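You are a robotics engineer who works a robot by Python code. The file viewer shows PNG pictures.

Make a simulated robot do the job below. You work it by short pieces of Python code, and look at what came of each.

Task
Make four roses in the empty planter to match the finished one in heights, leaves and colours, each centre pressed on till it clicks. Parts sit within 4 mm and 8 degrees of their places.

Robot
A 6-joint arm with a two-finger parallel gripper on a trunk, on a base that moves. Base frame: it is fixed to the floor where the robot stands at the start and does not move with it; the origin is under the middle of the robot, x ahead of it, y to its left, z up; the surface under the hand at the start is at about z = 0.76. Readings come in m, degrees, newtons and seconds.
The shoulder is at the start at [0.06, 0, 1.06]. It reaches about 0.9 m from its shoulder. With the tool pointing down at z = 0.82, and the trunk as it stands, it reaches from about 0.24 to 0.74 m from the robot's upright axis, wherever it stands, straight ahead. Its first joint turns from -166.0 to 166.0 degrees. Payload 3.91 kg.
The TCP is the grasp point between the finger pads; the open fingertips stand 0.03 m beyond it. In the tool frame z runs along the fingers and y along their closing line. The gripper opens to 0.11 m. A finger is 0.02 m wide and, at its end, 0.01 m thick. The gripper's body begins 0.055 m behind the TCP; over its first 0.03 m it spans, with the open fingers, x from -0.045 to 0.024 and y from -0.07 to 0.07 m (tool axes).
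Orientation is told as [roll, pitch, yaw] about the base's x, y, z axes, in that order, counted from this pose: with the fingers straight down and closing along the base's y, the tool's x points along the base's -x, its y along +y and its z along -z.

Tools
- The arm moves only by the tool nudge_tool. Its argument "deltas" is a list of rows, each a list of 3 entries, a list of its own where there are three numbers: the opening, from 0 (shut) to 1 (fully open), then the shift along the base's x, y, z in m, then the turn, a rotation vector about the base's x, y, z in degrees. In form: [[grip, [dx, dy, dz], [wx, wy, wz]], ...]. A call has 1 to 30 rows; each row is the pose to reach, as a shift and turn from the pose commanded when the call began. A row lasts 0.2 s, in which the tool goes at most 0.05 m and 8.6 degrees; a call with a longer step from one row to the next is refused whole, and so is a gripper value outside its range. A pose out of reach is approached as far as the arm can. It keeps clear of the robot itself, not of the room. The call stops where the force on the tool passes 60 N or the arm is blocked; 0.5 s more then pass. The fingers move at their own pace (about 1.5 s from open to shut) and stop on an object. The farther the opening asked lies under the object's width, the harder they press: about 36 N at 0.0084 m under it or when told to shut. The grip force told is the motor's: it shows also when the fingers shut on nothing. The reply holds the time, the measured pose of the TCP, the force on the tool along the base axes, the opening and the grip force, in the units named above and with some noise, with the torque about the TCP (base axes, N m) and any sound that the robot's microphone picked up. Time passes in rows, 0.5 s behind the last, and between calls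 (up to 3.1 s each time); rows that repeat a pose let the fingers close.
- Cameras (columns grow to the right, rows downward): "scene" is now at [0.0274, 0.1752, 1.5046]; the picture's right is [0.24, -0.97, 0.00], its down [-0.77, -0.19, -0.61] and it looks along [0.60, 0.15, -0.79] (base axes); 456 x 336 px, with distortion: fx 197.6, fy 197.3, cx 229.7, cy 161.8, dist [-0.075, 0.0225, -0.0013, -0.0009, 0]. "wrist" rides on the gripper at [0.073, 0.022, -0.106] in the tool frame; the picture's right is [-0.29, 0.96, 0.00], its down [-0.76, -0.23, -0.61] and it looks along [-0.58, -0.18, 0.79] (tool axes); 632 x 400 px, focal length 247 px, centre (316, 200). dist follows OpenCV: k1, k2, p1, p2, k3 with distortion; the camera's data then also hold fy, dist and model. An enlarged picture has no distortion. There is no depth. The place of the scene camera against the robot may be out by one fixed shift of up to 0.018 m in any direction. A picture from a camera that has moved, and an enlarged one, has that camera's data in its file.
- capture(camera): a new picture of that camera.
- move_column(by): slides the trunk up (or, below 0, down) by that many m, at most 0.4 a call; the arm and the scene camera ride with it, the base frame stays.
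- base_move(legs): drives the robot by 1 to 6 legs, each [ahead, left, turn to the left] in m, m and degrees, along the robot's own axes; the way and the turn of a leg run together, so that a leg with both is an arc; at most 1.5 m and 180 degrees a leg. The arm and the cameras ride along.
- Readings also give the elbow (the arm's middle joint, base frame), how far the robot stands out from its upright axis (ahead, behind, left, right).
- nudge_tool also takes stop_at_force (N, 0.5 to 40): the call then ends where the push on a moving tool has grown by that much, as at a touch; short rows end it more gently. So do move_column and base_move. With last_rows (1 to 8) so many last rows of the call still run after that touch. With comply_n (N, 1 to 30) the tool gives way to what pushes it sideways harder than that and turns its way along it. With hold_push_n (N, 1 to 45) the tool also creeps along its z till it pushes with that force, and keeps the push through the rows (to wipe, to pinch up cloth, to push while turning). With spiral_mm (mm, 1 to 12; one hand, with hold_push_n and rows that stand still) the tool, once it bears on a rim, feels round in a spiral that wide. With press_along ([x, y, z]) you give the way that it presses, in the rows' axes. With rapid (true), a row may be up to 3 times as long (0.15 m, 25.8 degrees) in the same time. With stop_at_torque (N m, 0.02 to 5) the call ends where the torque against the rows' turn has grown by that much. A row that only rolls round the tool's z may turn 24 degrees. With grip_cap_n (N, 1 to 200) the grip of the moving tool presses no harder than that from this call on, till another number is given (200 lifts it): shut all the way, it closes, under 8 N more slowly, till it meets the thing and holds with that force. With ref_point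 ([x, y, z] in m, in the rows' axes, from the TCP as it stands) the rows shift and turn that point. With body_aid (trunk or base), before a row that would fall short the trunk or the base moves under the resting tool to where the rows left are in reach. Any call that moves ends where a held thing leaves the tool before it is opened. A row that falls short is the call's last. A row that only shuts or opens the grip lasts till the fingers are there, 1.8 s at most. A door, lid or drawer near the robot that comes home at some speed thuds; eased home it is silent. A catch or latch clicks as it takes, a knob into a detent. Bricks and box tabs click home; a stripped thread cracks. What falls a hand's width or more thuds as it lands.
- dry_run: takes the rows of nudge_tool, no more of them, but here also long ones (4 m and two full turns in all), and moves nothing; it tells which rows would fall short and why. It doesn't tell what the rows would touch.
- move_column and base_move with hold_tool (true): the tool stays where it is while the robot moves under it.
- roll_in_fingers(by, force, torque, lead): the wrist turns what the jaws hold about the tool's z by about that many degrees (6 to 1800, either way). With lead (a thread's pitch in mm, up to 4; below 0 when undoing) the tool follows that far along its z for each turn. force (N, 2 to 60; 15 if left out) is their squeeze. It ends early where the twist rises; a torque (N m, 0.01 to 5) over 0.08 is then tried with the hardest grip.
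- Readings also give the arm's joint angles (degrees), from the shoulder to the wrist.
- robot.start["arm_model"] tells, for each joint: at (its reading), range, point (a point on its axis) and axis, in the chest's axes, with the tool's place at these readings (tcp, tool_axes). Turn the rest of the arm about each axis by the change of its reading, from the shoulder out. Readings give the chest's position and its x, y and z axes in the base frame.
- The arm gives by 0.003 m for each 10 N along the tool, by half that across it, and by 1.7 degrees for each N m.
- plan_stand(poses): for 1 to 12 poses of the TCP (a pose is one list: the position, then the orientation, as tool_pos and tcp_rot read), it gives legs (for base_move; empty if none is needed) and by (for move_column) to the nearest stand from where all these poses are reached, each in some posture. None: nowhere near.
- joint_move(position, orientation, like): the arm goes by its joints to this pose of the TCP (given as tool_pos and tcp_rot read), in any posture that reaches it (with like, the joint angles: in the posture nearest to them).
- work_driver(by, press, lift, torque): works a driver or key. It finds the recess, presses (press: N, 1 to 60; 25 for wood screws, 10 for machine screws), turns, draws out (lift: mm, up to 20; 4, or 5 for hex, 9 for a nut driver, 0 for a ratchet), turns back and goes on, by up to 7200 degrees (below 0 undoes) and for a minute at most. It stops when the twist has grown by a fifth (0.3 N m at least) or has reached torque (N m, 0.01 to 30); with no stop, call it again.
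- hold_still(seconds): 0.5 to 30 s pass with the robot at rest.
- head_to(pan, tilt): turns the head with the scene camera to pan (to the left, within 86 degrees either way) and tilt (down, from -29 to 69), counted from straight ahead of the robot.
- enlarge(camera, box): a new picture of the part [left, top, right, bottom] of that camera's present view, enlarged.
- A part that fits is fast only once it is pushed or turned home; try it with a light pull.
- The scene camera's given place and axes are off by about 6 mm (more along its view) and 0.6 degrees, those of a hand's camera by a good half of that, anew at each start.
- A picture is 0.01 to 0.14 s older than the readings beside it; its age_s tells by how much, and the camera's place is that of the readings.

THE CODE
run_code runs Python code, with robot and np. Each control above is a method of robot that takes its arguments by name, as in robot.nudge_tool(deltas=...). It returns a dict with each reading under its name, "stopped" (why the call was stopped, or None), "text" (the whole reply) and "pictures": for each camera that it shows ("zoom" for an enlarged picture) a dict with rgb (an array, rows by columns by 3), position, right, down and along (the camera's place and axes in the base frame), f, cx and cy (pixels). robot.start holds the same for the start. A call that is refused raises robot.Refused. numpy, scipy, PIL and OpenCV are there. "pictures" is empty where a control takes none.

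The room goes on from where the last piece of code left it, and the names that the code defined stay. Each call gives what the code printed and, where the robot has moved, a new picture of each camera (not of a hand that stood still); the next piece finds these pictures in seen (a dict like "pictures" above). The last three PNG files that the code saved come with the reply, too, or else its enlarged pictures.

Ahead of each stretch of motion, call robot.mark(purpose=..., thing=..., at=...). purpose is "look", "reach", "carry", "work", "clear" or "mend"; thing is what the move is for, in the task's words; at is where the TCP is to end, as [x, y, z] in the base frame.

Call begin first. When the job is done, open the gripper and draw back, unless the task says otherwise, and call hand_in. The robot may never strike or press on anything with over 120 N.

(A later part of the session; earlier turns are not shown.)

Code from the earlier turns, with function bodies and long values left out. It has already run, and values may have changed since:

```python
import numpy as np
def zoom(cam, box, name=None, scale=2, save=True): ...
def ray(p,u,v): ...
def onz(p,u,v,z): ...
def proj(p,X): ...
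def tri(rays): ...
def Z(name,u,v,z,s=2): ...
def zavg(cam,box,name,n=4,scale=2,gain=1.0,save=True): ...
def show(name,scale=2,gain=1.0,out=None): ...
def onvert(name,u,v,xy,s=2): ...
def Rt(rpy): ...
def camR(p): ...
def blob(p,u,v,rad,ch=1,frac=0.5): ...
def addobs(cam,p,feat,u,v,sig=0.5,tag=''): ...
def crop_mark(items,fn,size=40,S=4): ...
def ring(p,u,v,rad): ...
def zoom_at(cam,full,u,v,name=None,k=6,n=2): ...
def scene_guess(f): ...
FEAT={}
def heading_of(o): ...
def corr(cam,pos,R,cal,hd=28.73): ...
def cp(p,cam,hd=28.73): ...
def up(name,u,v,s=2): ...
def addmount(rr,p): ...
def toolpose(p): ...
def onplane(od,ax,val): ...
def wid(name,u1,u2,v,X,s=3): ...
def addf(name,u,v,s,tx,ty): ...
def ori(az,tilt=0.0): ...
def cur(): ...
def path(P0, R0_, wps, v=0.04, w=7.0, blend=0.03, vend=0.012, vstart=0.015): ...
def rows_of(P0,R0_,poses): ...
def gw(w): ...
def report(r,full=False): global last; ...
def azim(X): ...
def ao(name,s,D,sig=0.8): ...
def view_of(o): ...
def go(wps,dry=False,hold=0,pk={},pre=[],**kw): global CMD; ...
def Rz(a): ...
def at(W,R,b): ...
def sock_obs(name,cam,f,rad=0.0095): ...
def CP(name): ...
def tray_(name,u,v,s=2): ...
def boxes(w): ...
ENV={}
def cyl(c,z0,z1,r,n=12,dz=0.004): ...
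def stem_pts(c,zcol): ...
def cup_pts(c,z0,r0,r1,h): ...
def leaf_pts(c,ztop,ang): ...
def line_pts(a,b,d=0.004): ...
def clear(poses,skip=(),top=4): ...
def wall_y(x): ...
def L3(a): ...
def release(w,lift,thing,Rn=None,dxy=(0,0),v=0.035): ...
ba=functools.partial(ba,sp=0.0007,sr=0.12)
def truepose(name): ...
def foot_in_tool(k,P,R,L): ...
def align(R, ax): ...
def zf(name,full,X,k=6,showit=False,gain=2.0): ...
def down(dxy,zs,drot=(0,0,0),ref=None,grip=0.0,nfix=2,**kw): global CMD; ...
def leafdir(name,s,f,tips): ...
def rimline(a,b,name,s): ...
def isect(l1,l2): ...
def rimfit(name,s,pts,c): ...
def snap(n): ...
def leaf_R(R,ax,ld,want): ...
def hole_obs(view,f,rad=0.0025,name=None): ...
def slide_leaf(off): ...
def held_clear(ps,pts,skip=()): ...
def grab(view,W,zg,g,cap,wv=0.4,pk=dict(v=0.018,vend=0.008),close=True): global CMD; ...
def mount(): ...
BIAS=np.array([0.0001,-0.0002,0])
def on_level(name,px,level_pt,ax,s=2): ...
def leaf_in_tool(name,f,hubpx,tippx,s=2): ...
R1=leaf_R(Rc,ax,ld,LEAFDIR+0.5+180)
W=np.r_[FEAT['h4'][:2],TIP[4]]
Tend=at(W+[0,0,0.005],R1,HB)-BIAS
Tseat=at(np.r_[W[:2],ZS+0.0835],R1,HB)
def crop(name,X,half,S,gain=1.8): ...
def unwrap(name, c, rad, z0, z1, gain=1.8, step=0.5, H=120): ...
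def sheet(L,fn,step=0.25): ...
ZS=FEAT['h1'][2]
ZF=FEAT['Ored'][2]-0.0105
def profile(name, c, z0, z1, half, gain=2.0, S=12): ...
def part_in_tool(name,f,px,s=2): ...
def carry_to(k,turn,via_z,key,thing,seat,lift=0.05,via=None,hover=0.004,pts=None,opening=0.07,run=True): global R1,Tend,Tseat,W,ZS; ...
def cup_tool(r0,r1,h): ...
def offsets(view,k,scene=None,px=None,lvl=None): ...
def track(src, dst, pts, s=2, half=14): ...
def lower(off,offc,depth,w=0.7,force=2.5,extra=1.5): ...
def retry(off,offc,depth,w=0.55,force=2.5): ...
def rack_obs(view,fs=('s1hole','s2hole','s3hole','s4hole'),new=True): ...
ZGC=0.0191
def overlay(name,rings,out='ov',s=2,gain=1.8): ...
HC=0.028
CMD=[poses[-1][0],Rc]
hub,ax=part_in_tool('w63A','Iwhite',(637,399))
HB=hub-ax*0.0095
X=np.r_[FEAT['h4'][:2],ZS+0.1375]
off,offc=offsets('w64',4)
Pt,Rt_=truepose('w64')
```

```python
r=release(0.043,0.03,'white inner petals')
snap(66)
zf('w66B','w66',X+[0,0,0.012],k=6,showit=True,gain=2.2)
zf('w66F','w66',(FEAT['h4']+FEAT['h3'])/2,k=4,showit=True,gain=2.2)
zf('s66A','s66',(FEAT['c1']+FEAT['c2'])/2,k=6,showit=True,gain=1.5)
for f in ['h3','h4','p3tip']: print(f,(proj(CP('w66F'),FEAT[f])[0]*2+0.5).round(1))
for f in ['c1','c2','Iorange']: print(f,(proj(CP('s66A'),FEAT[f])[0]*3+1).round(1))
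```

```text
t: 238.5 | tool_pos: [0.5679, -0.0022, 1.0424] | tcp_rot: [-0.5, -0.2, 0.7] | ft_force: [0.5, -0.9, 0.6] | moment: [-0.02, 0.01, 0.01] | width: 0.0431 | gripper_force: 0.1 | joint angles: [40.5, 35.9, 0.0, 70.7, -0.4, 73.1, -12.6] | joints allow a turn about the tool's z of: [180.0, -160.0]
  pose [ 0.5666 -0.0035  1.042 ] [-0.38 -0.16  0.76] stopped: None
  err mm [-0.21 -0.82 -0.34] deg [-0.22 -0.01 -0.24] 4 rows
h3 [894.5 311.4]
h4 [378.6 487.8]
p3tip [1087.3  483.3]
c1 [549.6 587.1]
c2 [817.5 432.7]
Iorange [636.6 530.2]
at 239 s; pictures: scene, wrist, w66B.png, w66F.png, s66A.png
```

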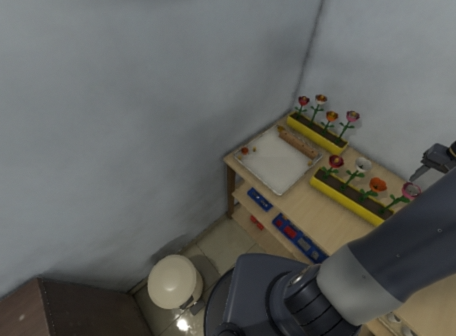

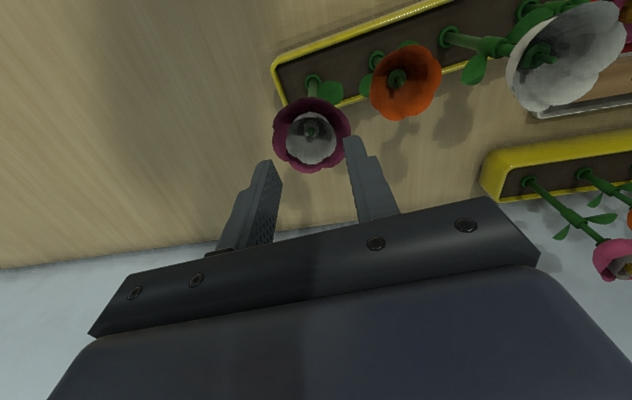

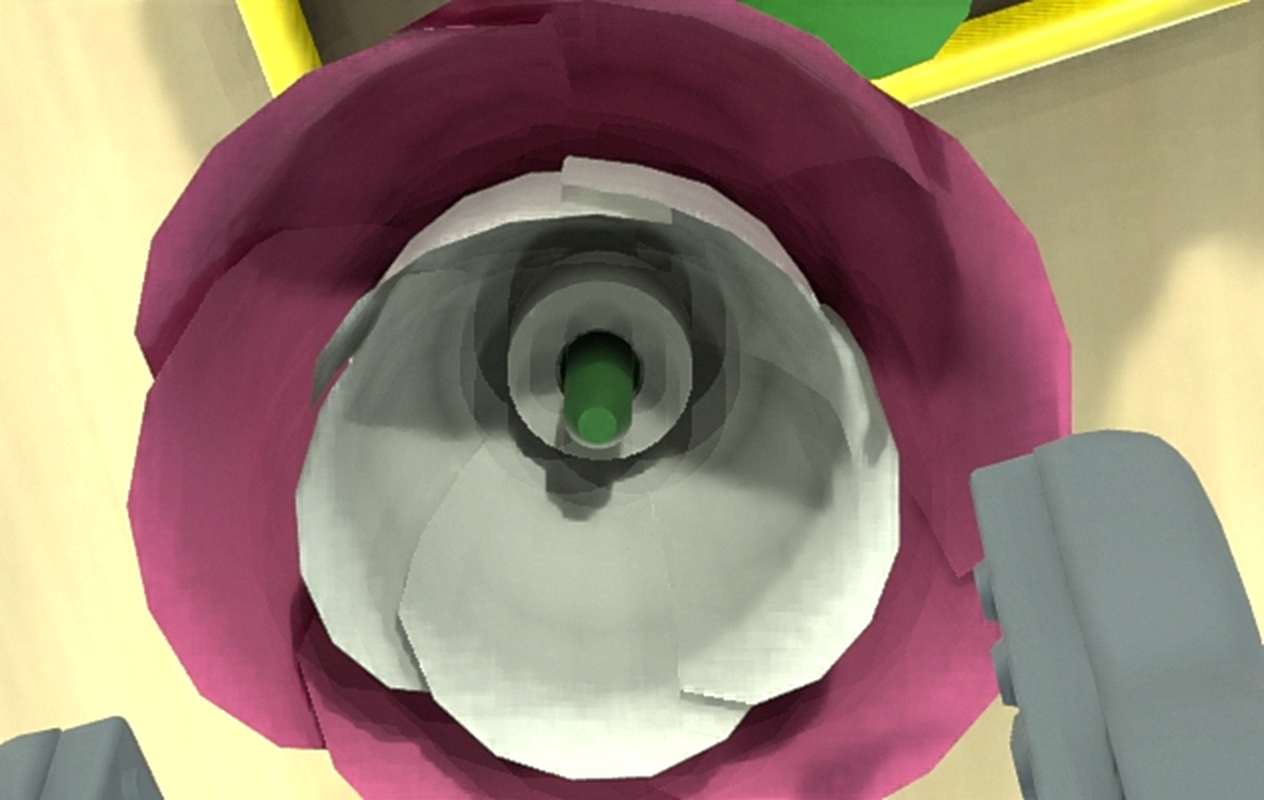

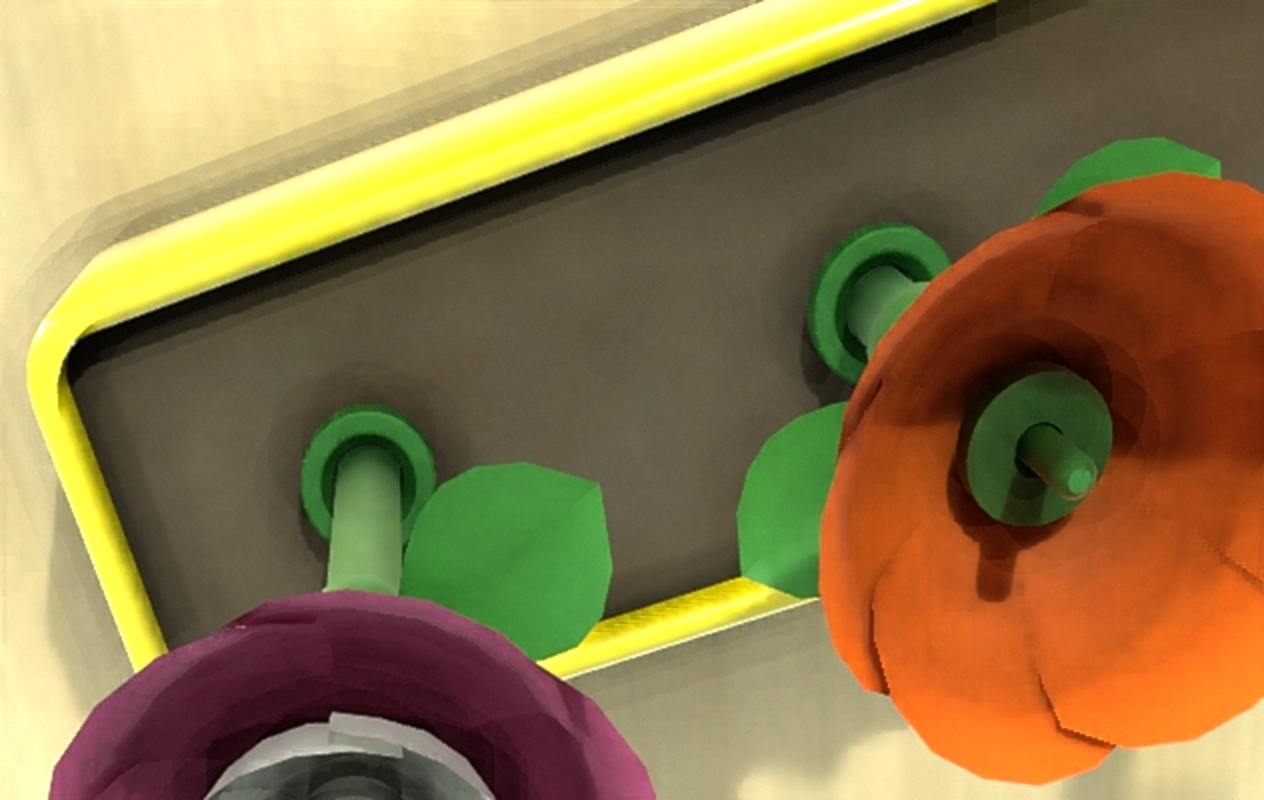

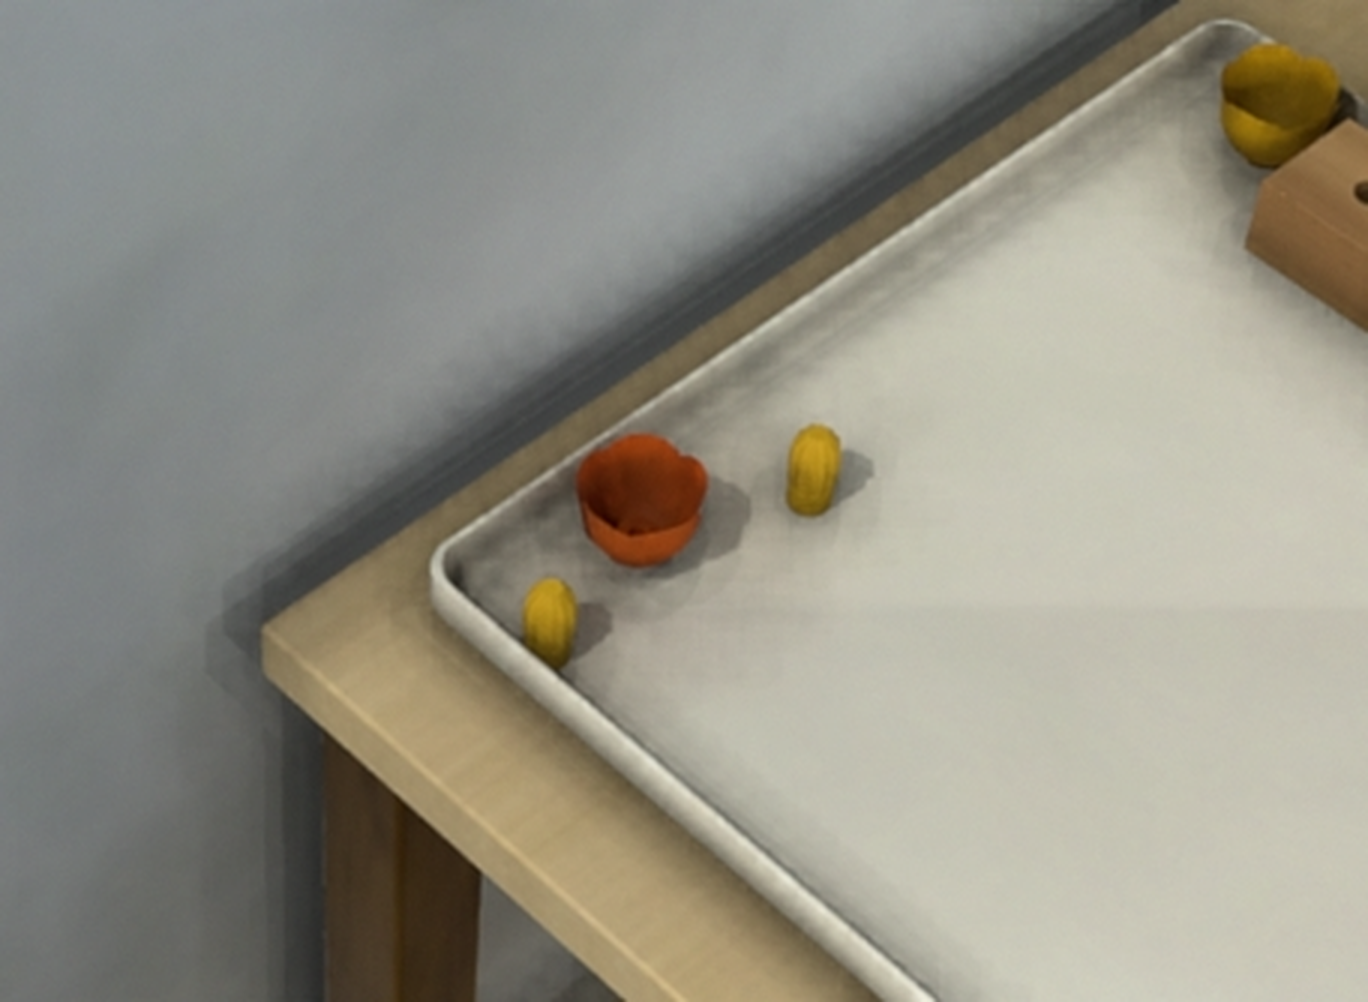

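```python
ao('w66F',2,{'h4':(368,479),'h3':(885,303),'p3tip':(1075,477)},1.0)
ba(verbose=False)
print('p4 top',Z('w66B',597,425,ZS+0.1548,2),'hub',onvert('w66B',600,370,Z('w66B',597,425,ZS+0.1548,2)[:2],2)[0]-ZS)
ENV['i4']=cup_pts(FEAT['h4'][:2],ZS+0.138,0.006,0.0175,0.030)
import io,contextlib
def qclear(poses,skip=()):
    with contextlib.redirect_stdout(io.StringIO()): return clear(poses,skip=skip)
for az in (45,55,65,75,85,95):
    for tilt in (0,6,12,18):
        Rg=ori(az,tilt); G=at(FEAT['c1']-[0,0,0.009],Rg,[0,0,ZGC+0.009])
        o=qclear([(G,Rg,gw(0.023))],skip=('c1',))
        print(az,tilt,[(k,round(v[0]*1e3,1),v[1]) for k,v in sorted(o.items(),key=lambda a:a[1][0])[:3]])
print(ENV['wall'].min(0),ENV['wall'].max(0))
```

```text
p4 top [ 0.5664 -0.0027  0.9718] hub 0.14605360158102665
45 0 [('wall', np.float64(-10.9), 'body2'), ('rim', np.float64(2.7), 'tip'), ('Iorange', np.float64(7.6), 'tip')]
45 6 [('wall', np.float64(-4.4), 'body2'), ('rim', np.float64(2.2), 'tip'), ('Iorange', np.float64(8.9), 'tip')]
45 12 [('rim', np.float64(1.7), 'tip'), ('wall', np.float64(2.7), 'body'), ('Iorange', np.float64(9.9), 'tip')]
45 18 [('rim', np.float64(1.1), 'tip'), ('wall', np.float64(9.5), 'body'), ('Iorange', np.float64(9.8), 'tip')]
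55 0 [('wall', np.float64(-8.2), 'body2'), ('rim', np.float64(2.7), 'tip'), ('Iorange', np.float64(4.7), 'tip')]
55 6 [('wall', np.float64(-0.6), 'body2'), ('rim', np.float64(2.3), 'tip'), ('Iorange', np.float64(5.7), 'tip')]
55 12 [('rim', np.float64(1.8), 'tip'), ('Iorange', np.float64(6.7), 'tip'), ('wall', np.float64(8.1), 'body')]
55 18 [('rim', np.float64(1.3), 'tip'), ('Iorange', np.float64(6.9), 'tip'), ('wall', np.float64(16.0), 'body')]
65 0 [('wall', np.float64(-4.1), 'body2'), ('rim', np.float64(2.7), 'tip'), ('Iorange', np.float64(2.9), 'tip')]
65 6 [('rim', np.float64(2.3), 'tip'), ('Iorange', np.float64(3.5), 'tip'), ('wall', np.float64(5.1), 'body2')]
65 12 [('rim', np.float64(1.8), 'tip'), ('Iorange', np.float64(4.3), 'tip'), ('wall', np.float64(14.8), 'body')]
65 18 [('rim', np.float64(1.4), 'tip'), ('Iorange', np.float64(5.0), 'tip'), ('wall', np.float64(23.6), 'body')]
75 0 [('wall', np.float64(1.7), 'wrist'), ('Iorange', np.float64(2.5), 'tip'), ('rim', np.float64(2.7), 'tip')]
75 6 [('rim', np.float64(2.1), 'tip'), ('Iorange', np.float64(2.8), 'tip'), ('wall', np.float64(13.4), 'body2')]
75 12 [('rim', np.float64(1.4), 'tip'), ('Iorange', np.float64(3.2), 'tip'), ('wall', np.float64(23.1), 'body')]
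75 18 [('rim', np.float64(0.9), 'tip'), ('Iorange', np.float64(3.8), 'tip'), ('wall', np.float64(32.5), 'body')]
85 0 [('rim', np.float64(2.7), 'tip'), ('Iorange', np.float64(3.5), 'tip'), ('wall', np.float64(9.2), 'wrist')]
85 6 [('rim', np.float64(1.7), 'tip'), ('Iorange', np.float64(3.5), 'tip'), ('wall', np.float64(23.1), 'body')]
85 12 [('rim', np.float64(0.8), 'tip'), ('Iorange', np.float64(3.5), 'tip'), ('wall', np.float64(32.5), 'body')]
85 18 [('rim', np.float64(-0.2), 'tip'), ('Iorange', np.float64(3.7), 'tip'), ('wall', np.float64(42.1), 'body')]
95 0 [('wall', np.float64(1.9), 'wrist'), ('rim', np.float64(2.7), 'tip'), ('Iorange', np.float64(4.4), 'tip')]
95 6 [('rim', np.float64(1.7), 'tip'), ('Iorange', np.float64(4.4), 'tip'), ('wall', np.float64(13.5), 'body2')]
95 12 [('rim', np.float64(0.8), 'tip'), ('Iorange', np.float64(4.4), 'tip'), ('wall', np.float64(23.2), 'body')]
95 18 [('rim', np.float64(-0.2), 'tip'), ('Iorange', np.float64(4.4), 'tip'), ('wall', np.float64(32.5), 'body')]
[0.25   0.6117 0.76  ] [0.895  0.6678 1.195 ]
at 239 s; pictures: none, as the robot has not moved
```

```python
Rg=ori(87,6); DC=0.009
def centre_pose(f,Rg,depth=DC):   # fingertips' middle on the centre's axis, depth under its top
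    return at(FEAT[f]-[0,0,depth],Rg,[0,0,0.0296])-BIAS
G=centre_pose('c1',Rg); H=G+[0,0,0.025]
wps=[(np.array([0.50,0.17,1.05]),ori(25,0),gw(0.035)),(np.array([0.44,0.47,0.94]),ori(70,4),gw(0.026)),(H+[0,-0.008,0.03],Rg,gw(0.024)),(H,Rg,gw(0.024))]
ps=go(wps,dry=True); o=clear(ps); clear([(G,Rg,gw(0.023))])
assert min(v[0] for v in o.values())>0.012
robot.mark(purpose='reach',thing='yellow centre',at=L3(G))
r=go(wps,hold=1)
snap(67)
zf('w67A','w67',FEAT['c1']-[0,0,0.008],k=3,showit=True,gain=1.6)
zf('s67A','s67',FEAT['c1']+[0,0,0.03],k=4,showit=True,gain=1.5)
for f in ['c1','Iorange','c2']: print(f,(proj(CP('w67A'),FEAT[f])[0]*2+0.5).round(1))
```

```text
20 rows; every row is in reach
clearance mm: [('Iorange', np.float64(12.4), 'tip', 19), ('c1', np.float64(15.4), 'tip', 19), ('wall', np.float64(21.3), 'body', 19), ('i4', np.float64(28.0), 'tip', 0)]
clearance mm: [('rim', np.float64(3.2), 'tip', 0), ('c1', np.float64(3.7), 'tip', 0), ('Iorange', np.float64(3.8), 'tip', 0), ('wall', np.float64(21.3), 'body', 0)]
t: 243.6 | tool_pos: [0.4179, 0.59, 0.8349] | tcp_rot: [-0.1, -5.9, 87.0] | ft_force: [0.2, 0.1, 0.3] | moment: [0.01, 0.0, 0.01] | width: 0.0238 | gripper_force: 0.1 | joint angles: [-25.1, 63.6, 0.0, 59.4, 4.0, 51.9, -35.5] | joints allow a turn about the tool's z of: [200.0, -130.0]
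  pose [0.4172 0.5927 0.8344] [-0.13 -6.04 86.81] stopped: None
  err mm [-0.17  1.83 -2.07] deg [ 0.03 -0.13 -0.2 ] 21 rows
c1 [633.8 438.7]
Iorange [325.9 503.3]
c2 [-164.3  565.4]
at 244 s; pictures: scene, wrist, w67A.png, s67A.png
```

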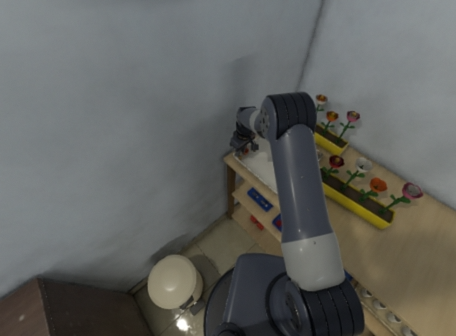

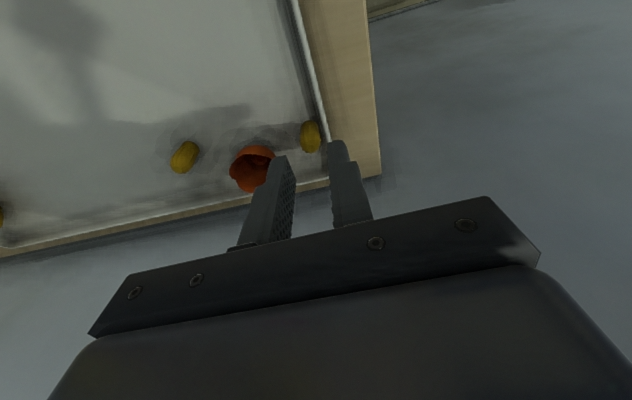

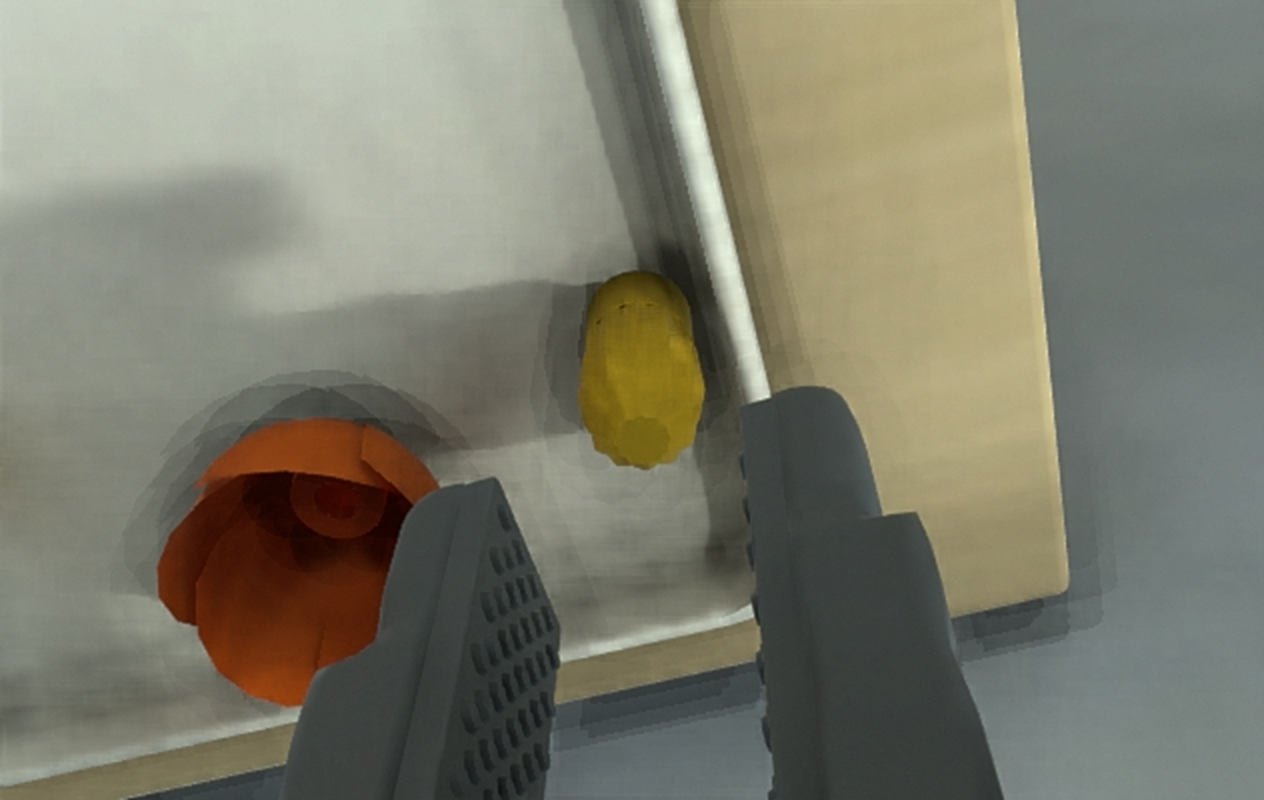

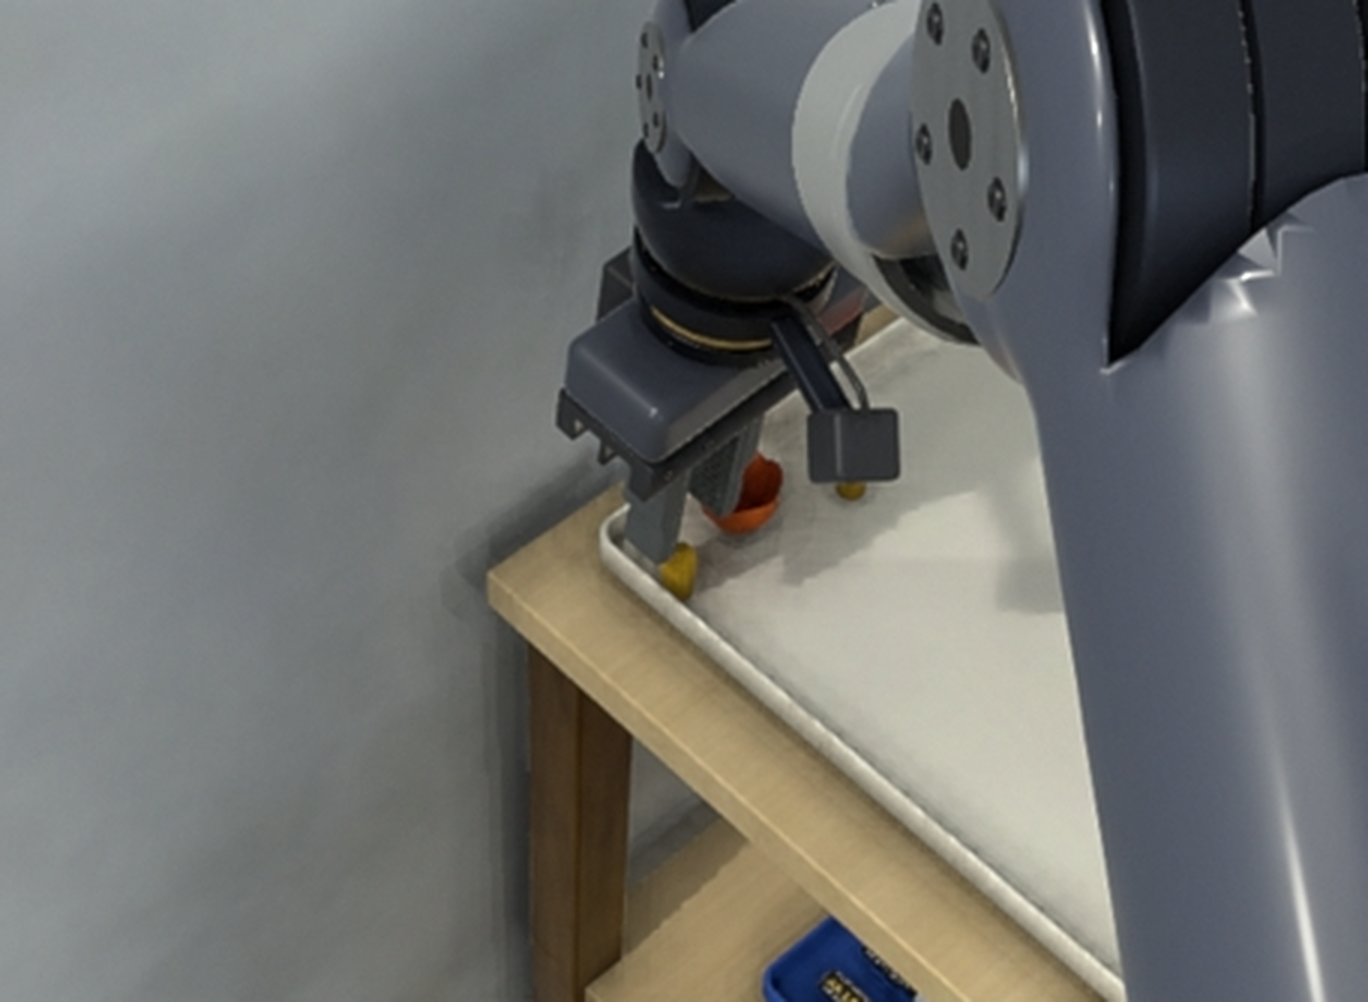

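```python
zf('w67B','w67',FEAT['c2']-[0,0,0.008],k=6,showit=True,gain=2.0)
zf('w67C','w67',FEAT['Iorange'],k=6,showit=True,gain=3.0)
zf('w67D','w67',FEAT['c1']-[0,0,0.008],k=6,showit=True,gain=2.2)
for n,f in (('w67B','c2'),('w67C','Iorange'),('w67D','c1')): print(f,(proj(CP(n),FEAT[f])[0]*2+0.5).round(1))
```

```text
c2 [573.2 473.5]
Iorange [634.2 397.3]
c1 [629.1 470.8]
at 244 s; pictures: w67B.png, w67C.png, w67D.png
```

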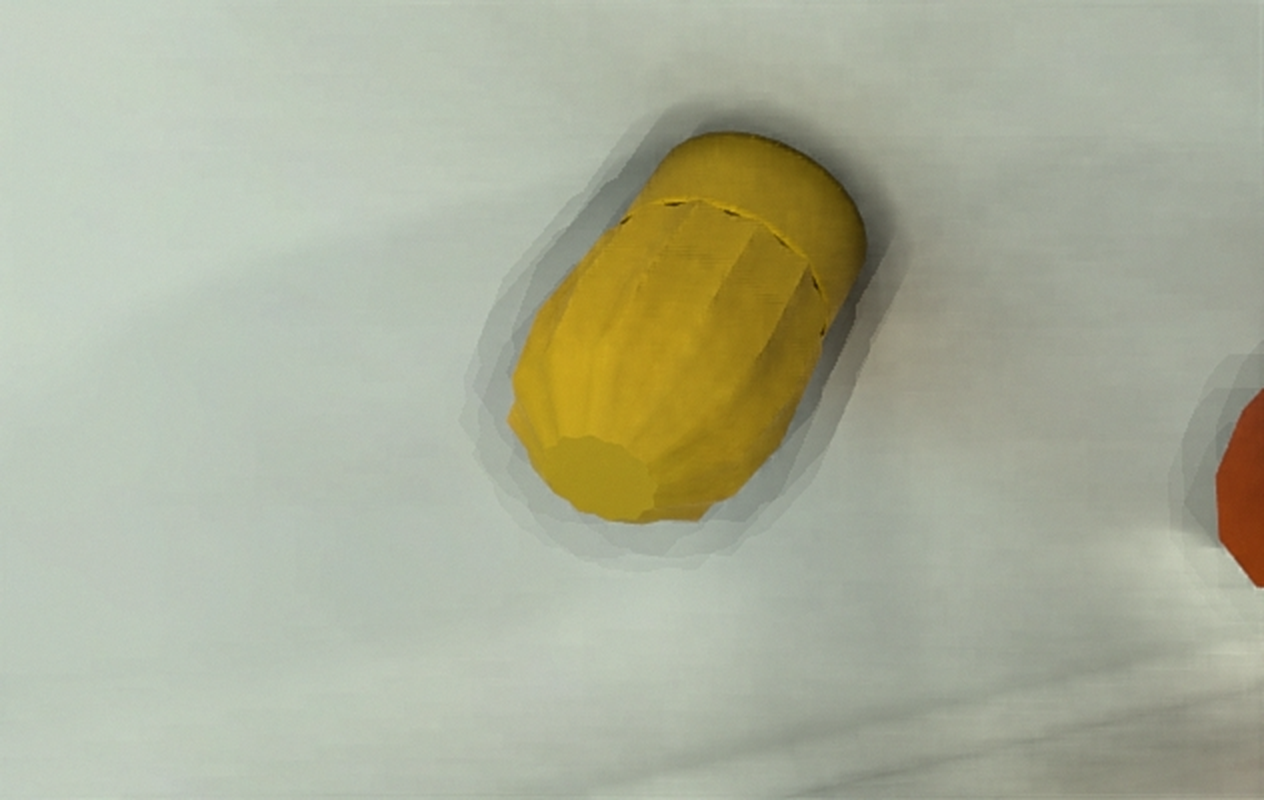

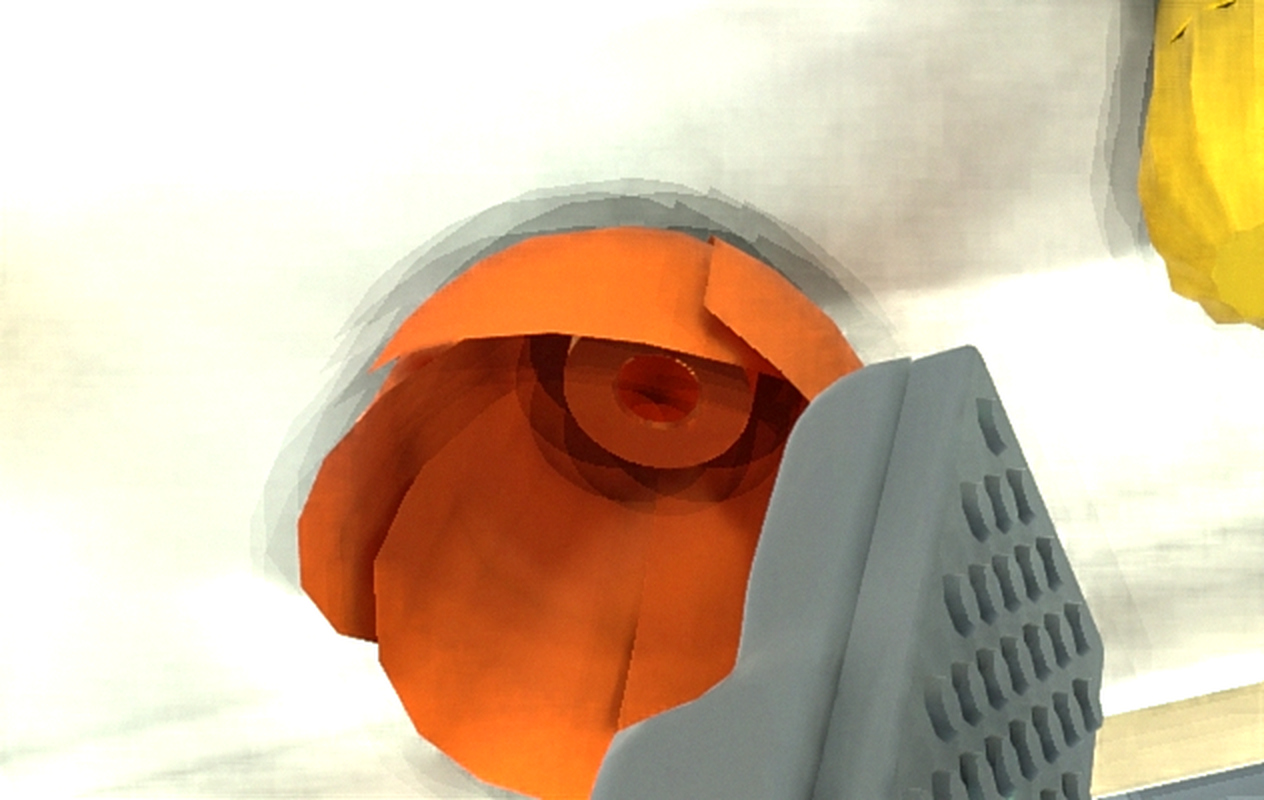

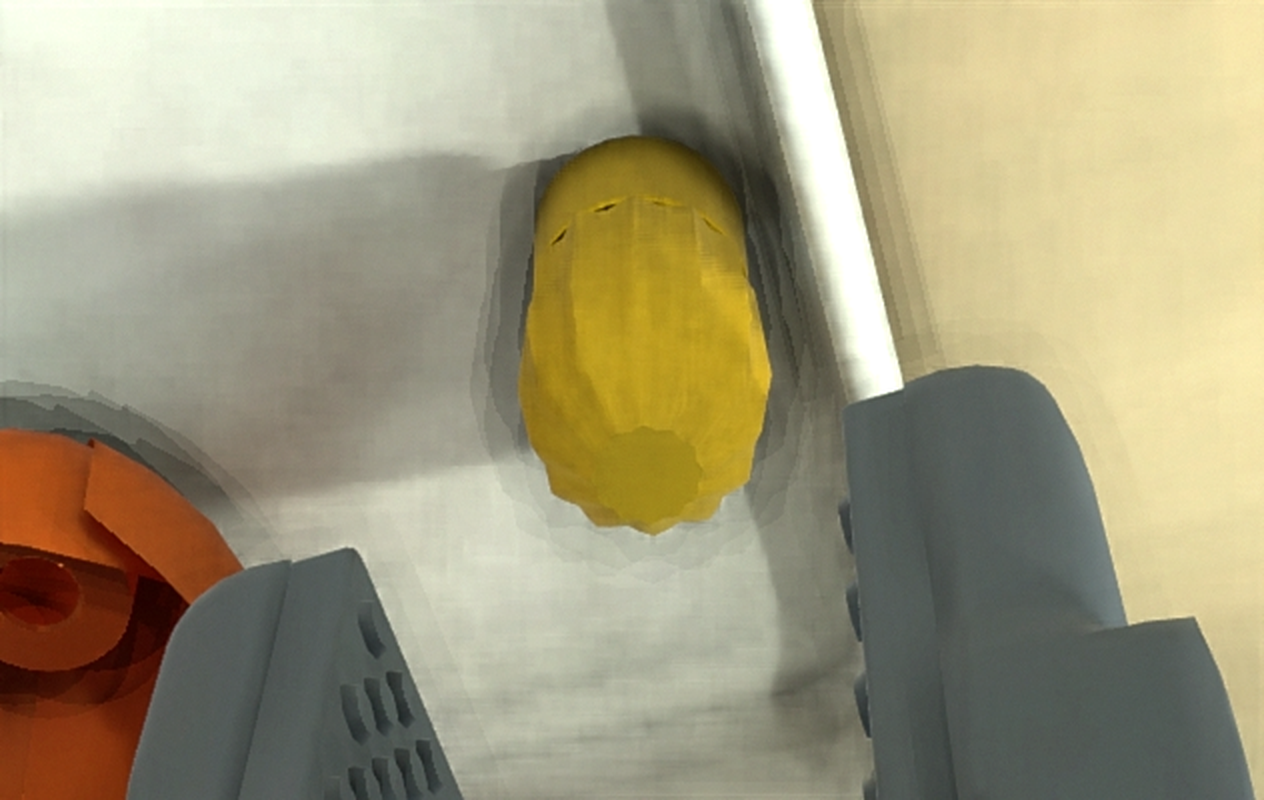

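```python
ao('w67B',2,{'c2':(598,479)},0.8); ao('w67C',2,{'Iorange':(657,389)},0.8); ao('w67D',2,{'c1':(648,474)},0.8); ba(verbose=False)
print(FEAT['c1'],FEAT['c2'],FEAT['Iorange'])
ENV['Iorange']=cup_pts(FEAT['Iorange'][:2],ZF,0.006,0.018,0.031)
ENV['c1']=cyl(FEAT['c1'][:2],ZF,FEAT['c1'][2],0.0072); ENV['c2']=cyl(FEAT['c2'][:2],ZF,FEAT['c2'][2],0.0072)
Pt,Rt_=truepose('w67'); print('true-cmd',(Pt-CMD[0])*1e3)
G=centre_pose('c1',Rt_)+BIAS; clear([(G,Rt_,gw(0.023))])
```

```text
[0.4175 0.5938 0.791 ] [0.5092 0.5764 0.791 ] [0.4611 0.599  0.7718]
true-cmd [ 0.549   1.2415 -1.9554]
clearance mm: [('rim', np.float64(3.0), 'tip', 0), ('Iorange', np.float64(3.2), 'tip', 0), ('c1', np.float64(3.8), 'tip', 0), ('wall', np.float64(21.8), 'body', 0)]
at 244 s; pictures: none, as the robot has not moved
```

```python
r=grab('w67',FEAT['c1']-[0,0,DC],0.0296,gw(0.0235),15,wv=0.5,pk=dict(v=0.014,vend=0.006))
snap(68)
zf('w68A','w68',FEAT['c1']-[0,0,0.012],k=6,showit=True,gain=2.2)
zf('w68B','w68',FEAT['c2']-[0,0,0.008],k=6,showit=True,gain=2.0)
zf('w68C','w68',FEAT['Iorange'],k=6,showit=True,gain=3.0)
for n,f in (('w68B','c2'),('w68C','Iorange'),('w68A','c1')): print(f,(proj(CP(n),FEAT[f])[0]*2+0.5).round(1))
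```

```text
true-cmd [ 0.549   1.2415 -1.9554] shift [ -0.4351  -0.6881 -24.076 ]
clearance mm: [('Iorange', np.float64(3.4), 'tip', 1), ('c1', np.float64(3.7), 'tip', 2), ('rim', np.float64(4.1), 'tip', 2), ('wall', np.float64(22.0), 'body2', 0)]
t: 245.9 | tool_pos: [0.4178, 0.5899, 0.8111] | tcp_rot: [0.2, -6.1, 87.0] | ft_force: [0.2, 0.6, 1.2] | mean force: [0.03, 0.17, -0.04] | moment: [0.03, 0.02, -0.01] | width: 0.0129 | gripper_force: 10.6 | joint angles: [-25.0, 66.0, 0.0, 59.2, 4.6, 49.7, -36.0] | joints allow a turn about the tool's z of: [200.0, -130.0]
  pose [0.4185 0.5915 0.8103] [ 0.09 -6.15 86.86] stopped: None
  err [ 1.5111  1.2575 -2.1192]
c2 [563.9 493.3]
Iorange [633.8 392.6]
c1 [633.1 543.8]
at 246 s; pictures: scene, wrist, w68A.png, w68B.png, w68C.png
```

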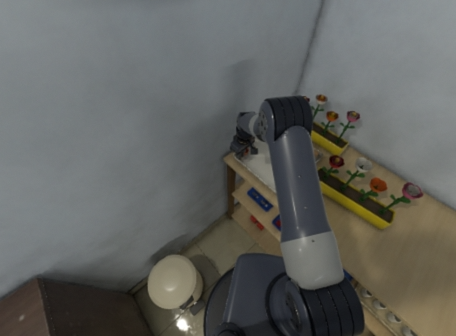

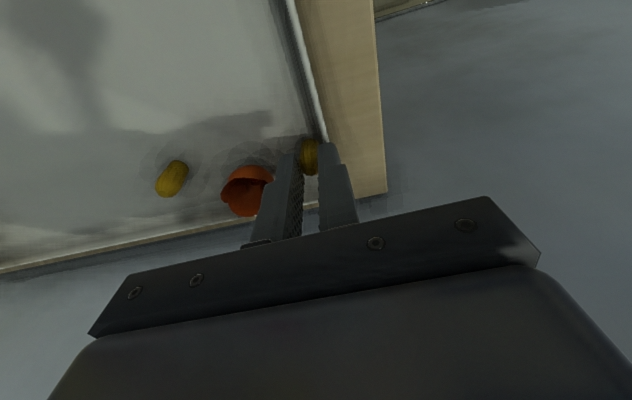

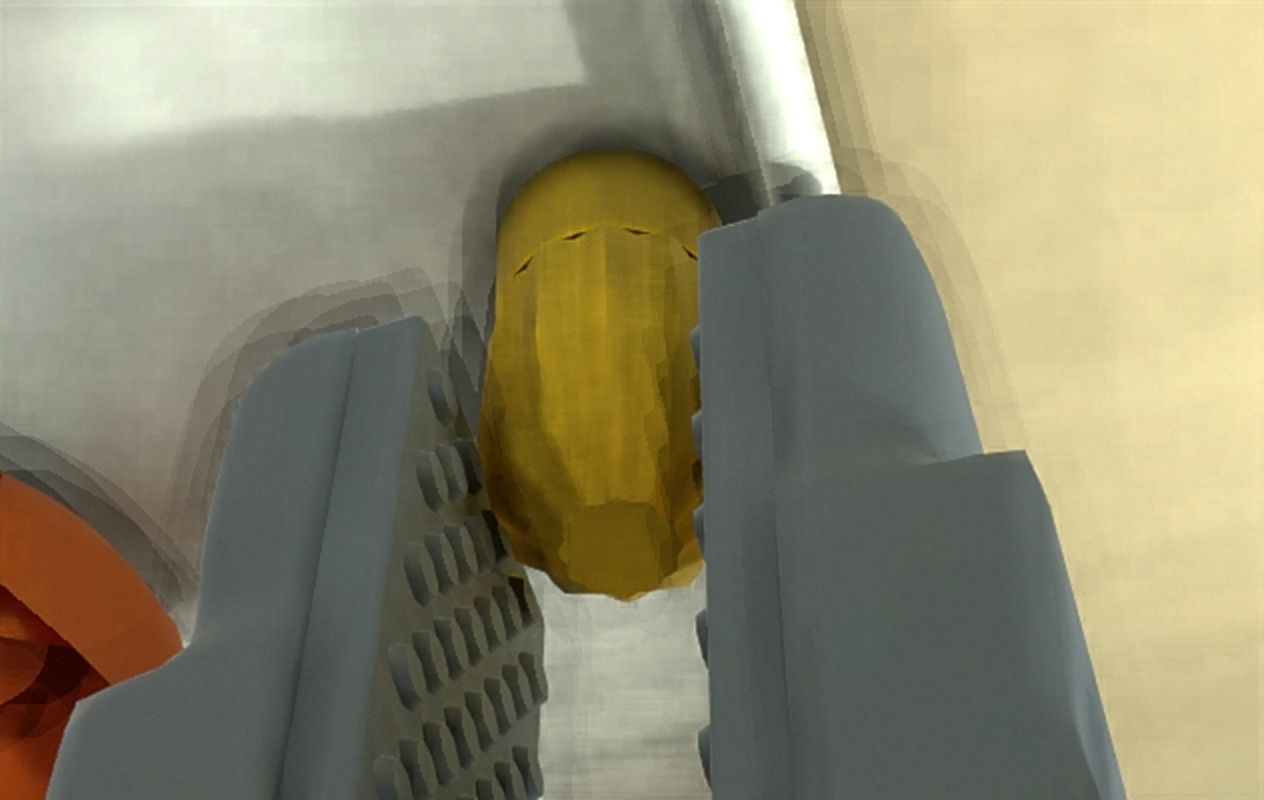

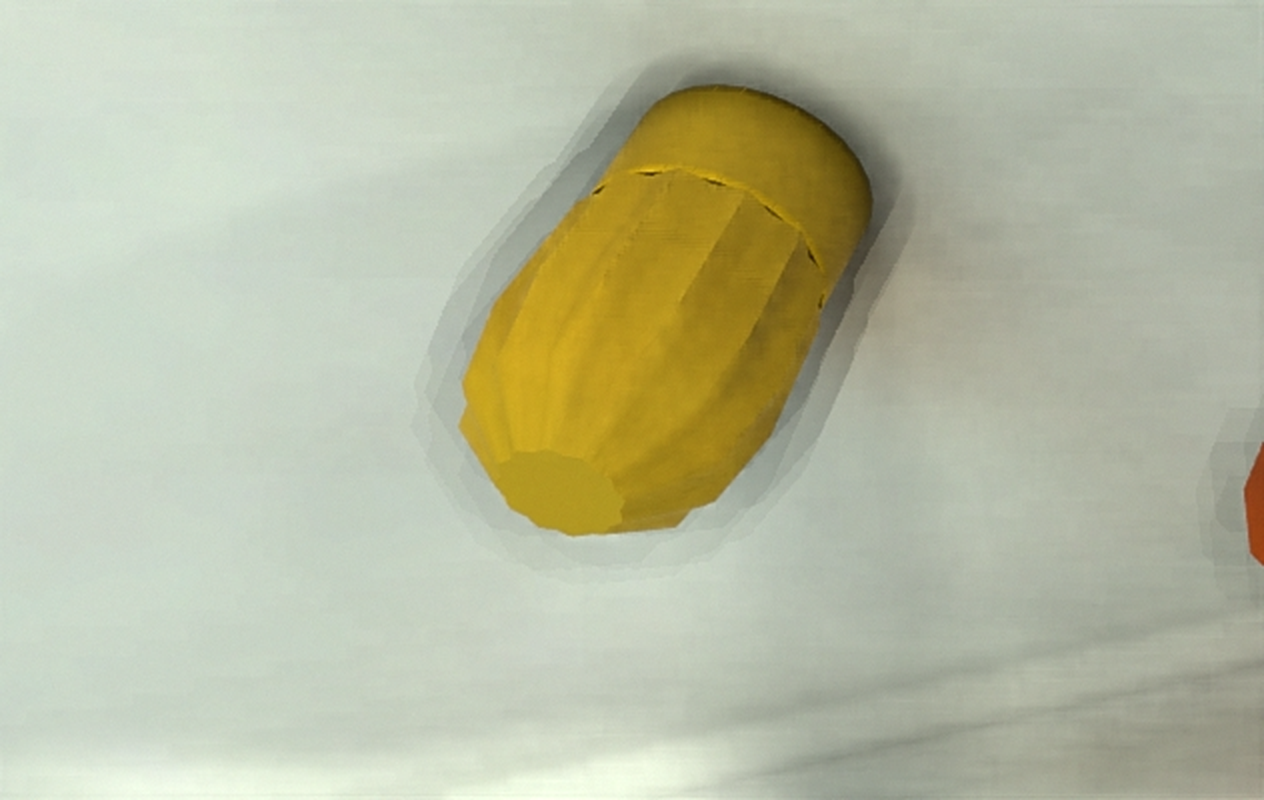

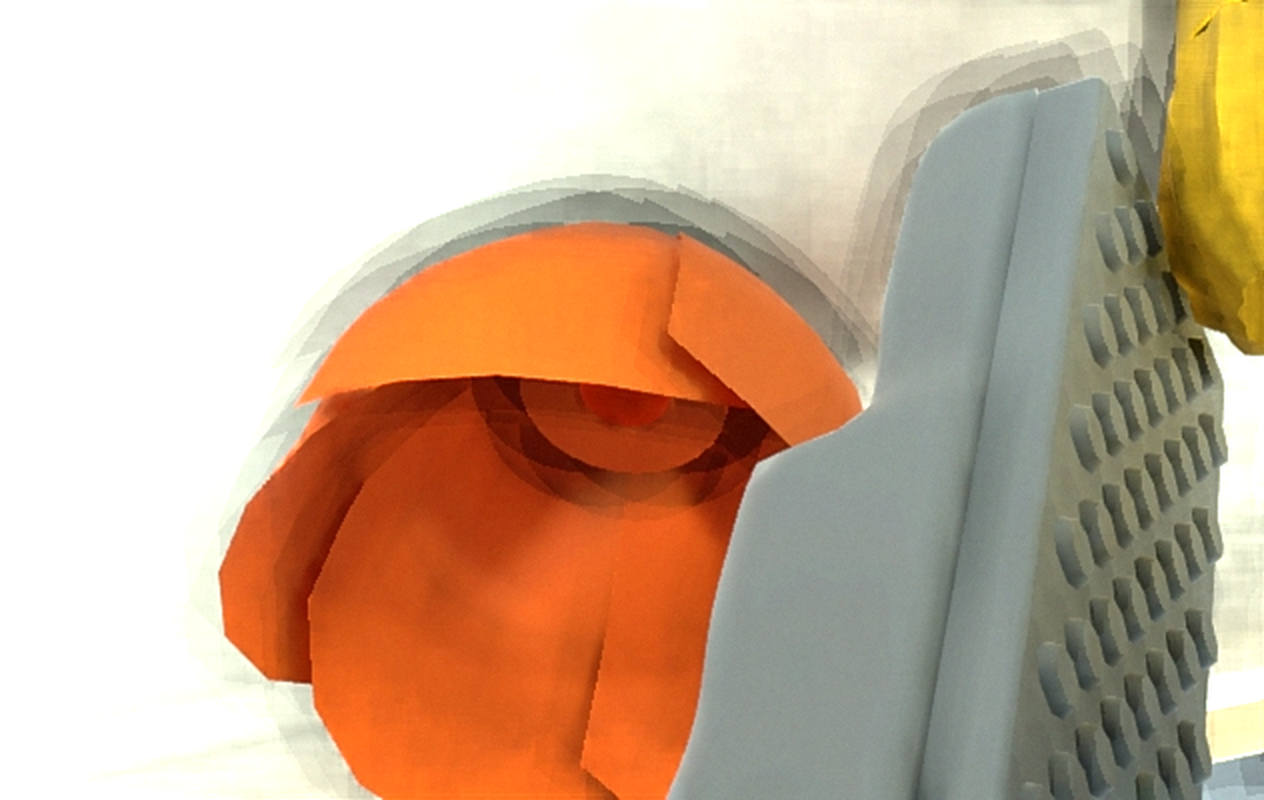

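```python
ao('w68B',2,{'c2':(559,493)},0.8); ao('w68C',2,{'Iorange':(624,392)},1.2); ba(verbose=False)
hub,ax=part_in_tool('w68A','c1',(618,550)); HB=hub-ax*HC; HELDW=0.013
overlay('w68A',[(HB,0.0064),(hub,0.003),(HB+ax*0.0085,0.0064)],gain=2.4)
def carry2(k,turn,vias,key,thing,lift,pts,opening,seat,hover=0.004,run=True,tmin=0.004):
    # as carry_to, with several via points (position, share of the turn)
    global Tend,Tseat,R1,W,ZS
    ZS=FEAT['h1'][2]; ZT=ZS+(0.1055 if k in(1,3) else 0.1555); W=np.r_[FEAT['h%d'%k][:2],ZT]
    P0,Rc=CMD; R1=align(Rz(turn)@Rc,ax)
    Tend=at(W+[0,0,hover],R1,HB)-BIAS; Tseat=at(W+[0,0,-0.026+seat],R1,HB)
    if key in ENV: del ENV[key]
    a=Tend-np.array(vias[-1][0]); a[2]=0; a/=np.linalg.norm(a)
    wps=[(P0+lift,Rc,0)]+[(np.array(V,float),Rz(turn*t)@Rc,0) for V,t in vias]+[(Tend-a*0.008+[0,0,0.03],R1,0),(Tend,R1,0)]
    ps=go(wps,dry=True); o=clear(ps); clear([(Tseat,R1,gw(opening))]); o2=held_clear(ps[1:],pts)
    if not run: return ps
    assert min(v[0] for v in o.values())>tmin and min(o2.values())>0.003
    robot.mark(purpose='carry', thing=thing, at=L3(Tseat))
    return go(wps,hold=2)
args=(4,-70,[([0.44,0.47,0.95],0.2),([0.50,0.18,1.055],0.7)],'c1','yellow centre',np.array([0,-0.004,0.05]),cup_tool(0.0064,0.0072,0.028),0.02,0.019)
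ps=carry2(*args,run=False)
```

```text
in tool [-0.539   0.1347 19.7626] expected [-0.2138  0.4424 19.7281] axis [-0.1073  0.0019 -0.9942]
21 rows; every row is in reach
clearance mm: [('i4', np.float64(8.1), 'tip', 20), ('Iorange', np.float64(10.1), 'tip', 0), ('o4', np.float64(14.8), 'tip', 20), ('rim', np.float64(20.2), 'tip', 0)]
clearance mm: [('i4', np.float64(-2.6), 'tip', 0), ('o4', np.float64(6.9), 'tip', 0), ('p4', np.float64(12.1), 'tip', 0), ('o3', np.float64(59.1), 'tip', 0)]
held part clearance mm: [('p4', 3.7), ('i4', 8.4), ('o4', 19.3), ('Iorange', 25.3)]
at 246 s; pictures: scene, wrist, ov.png
```

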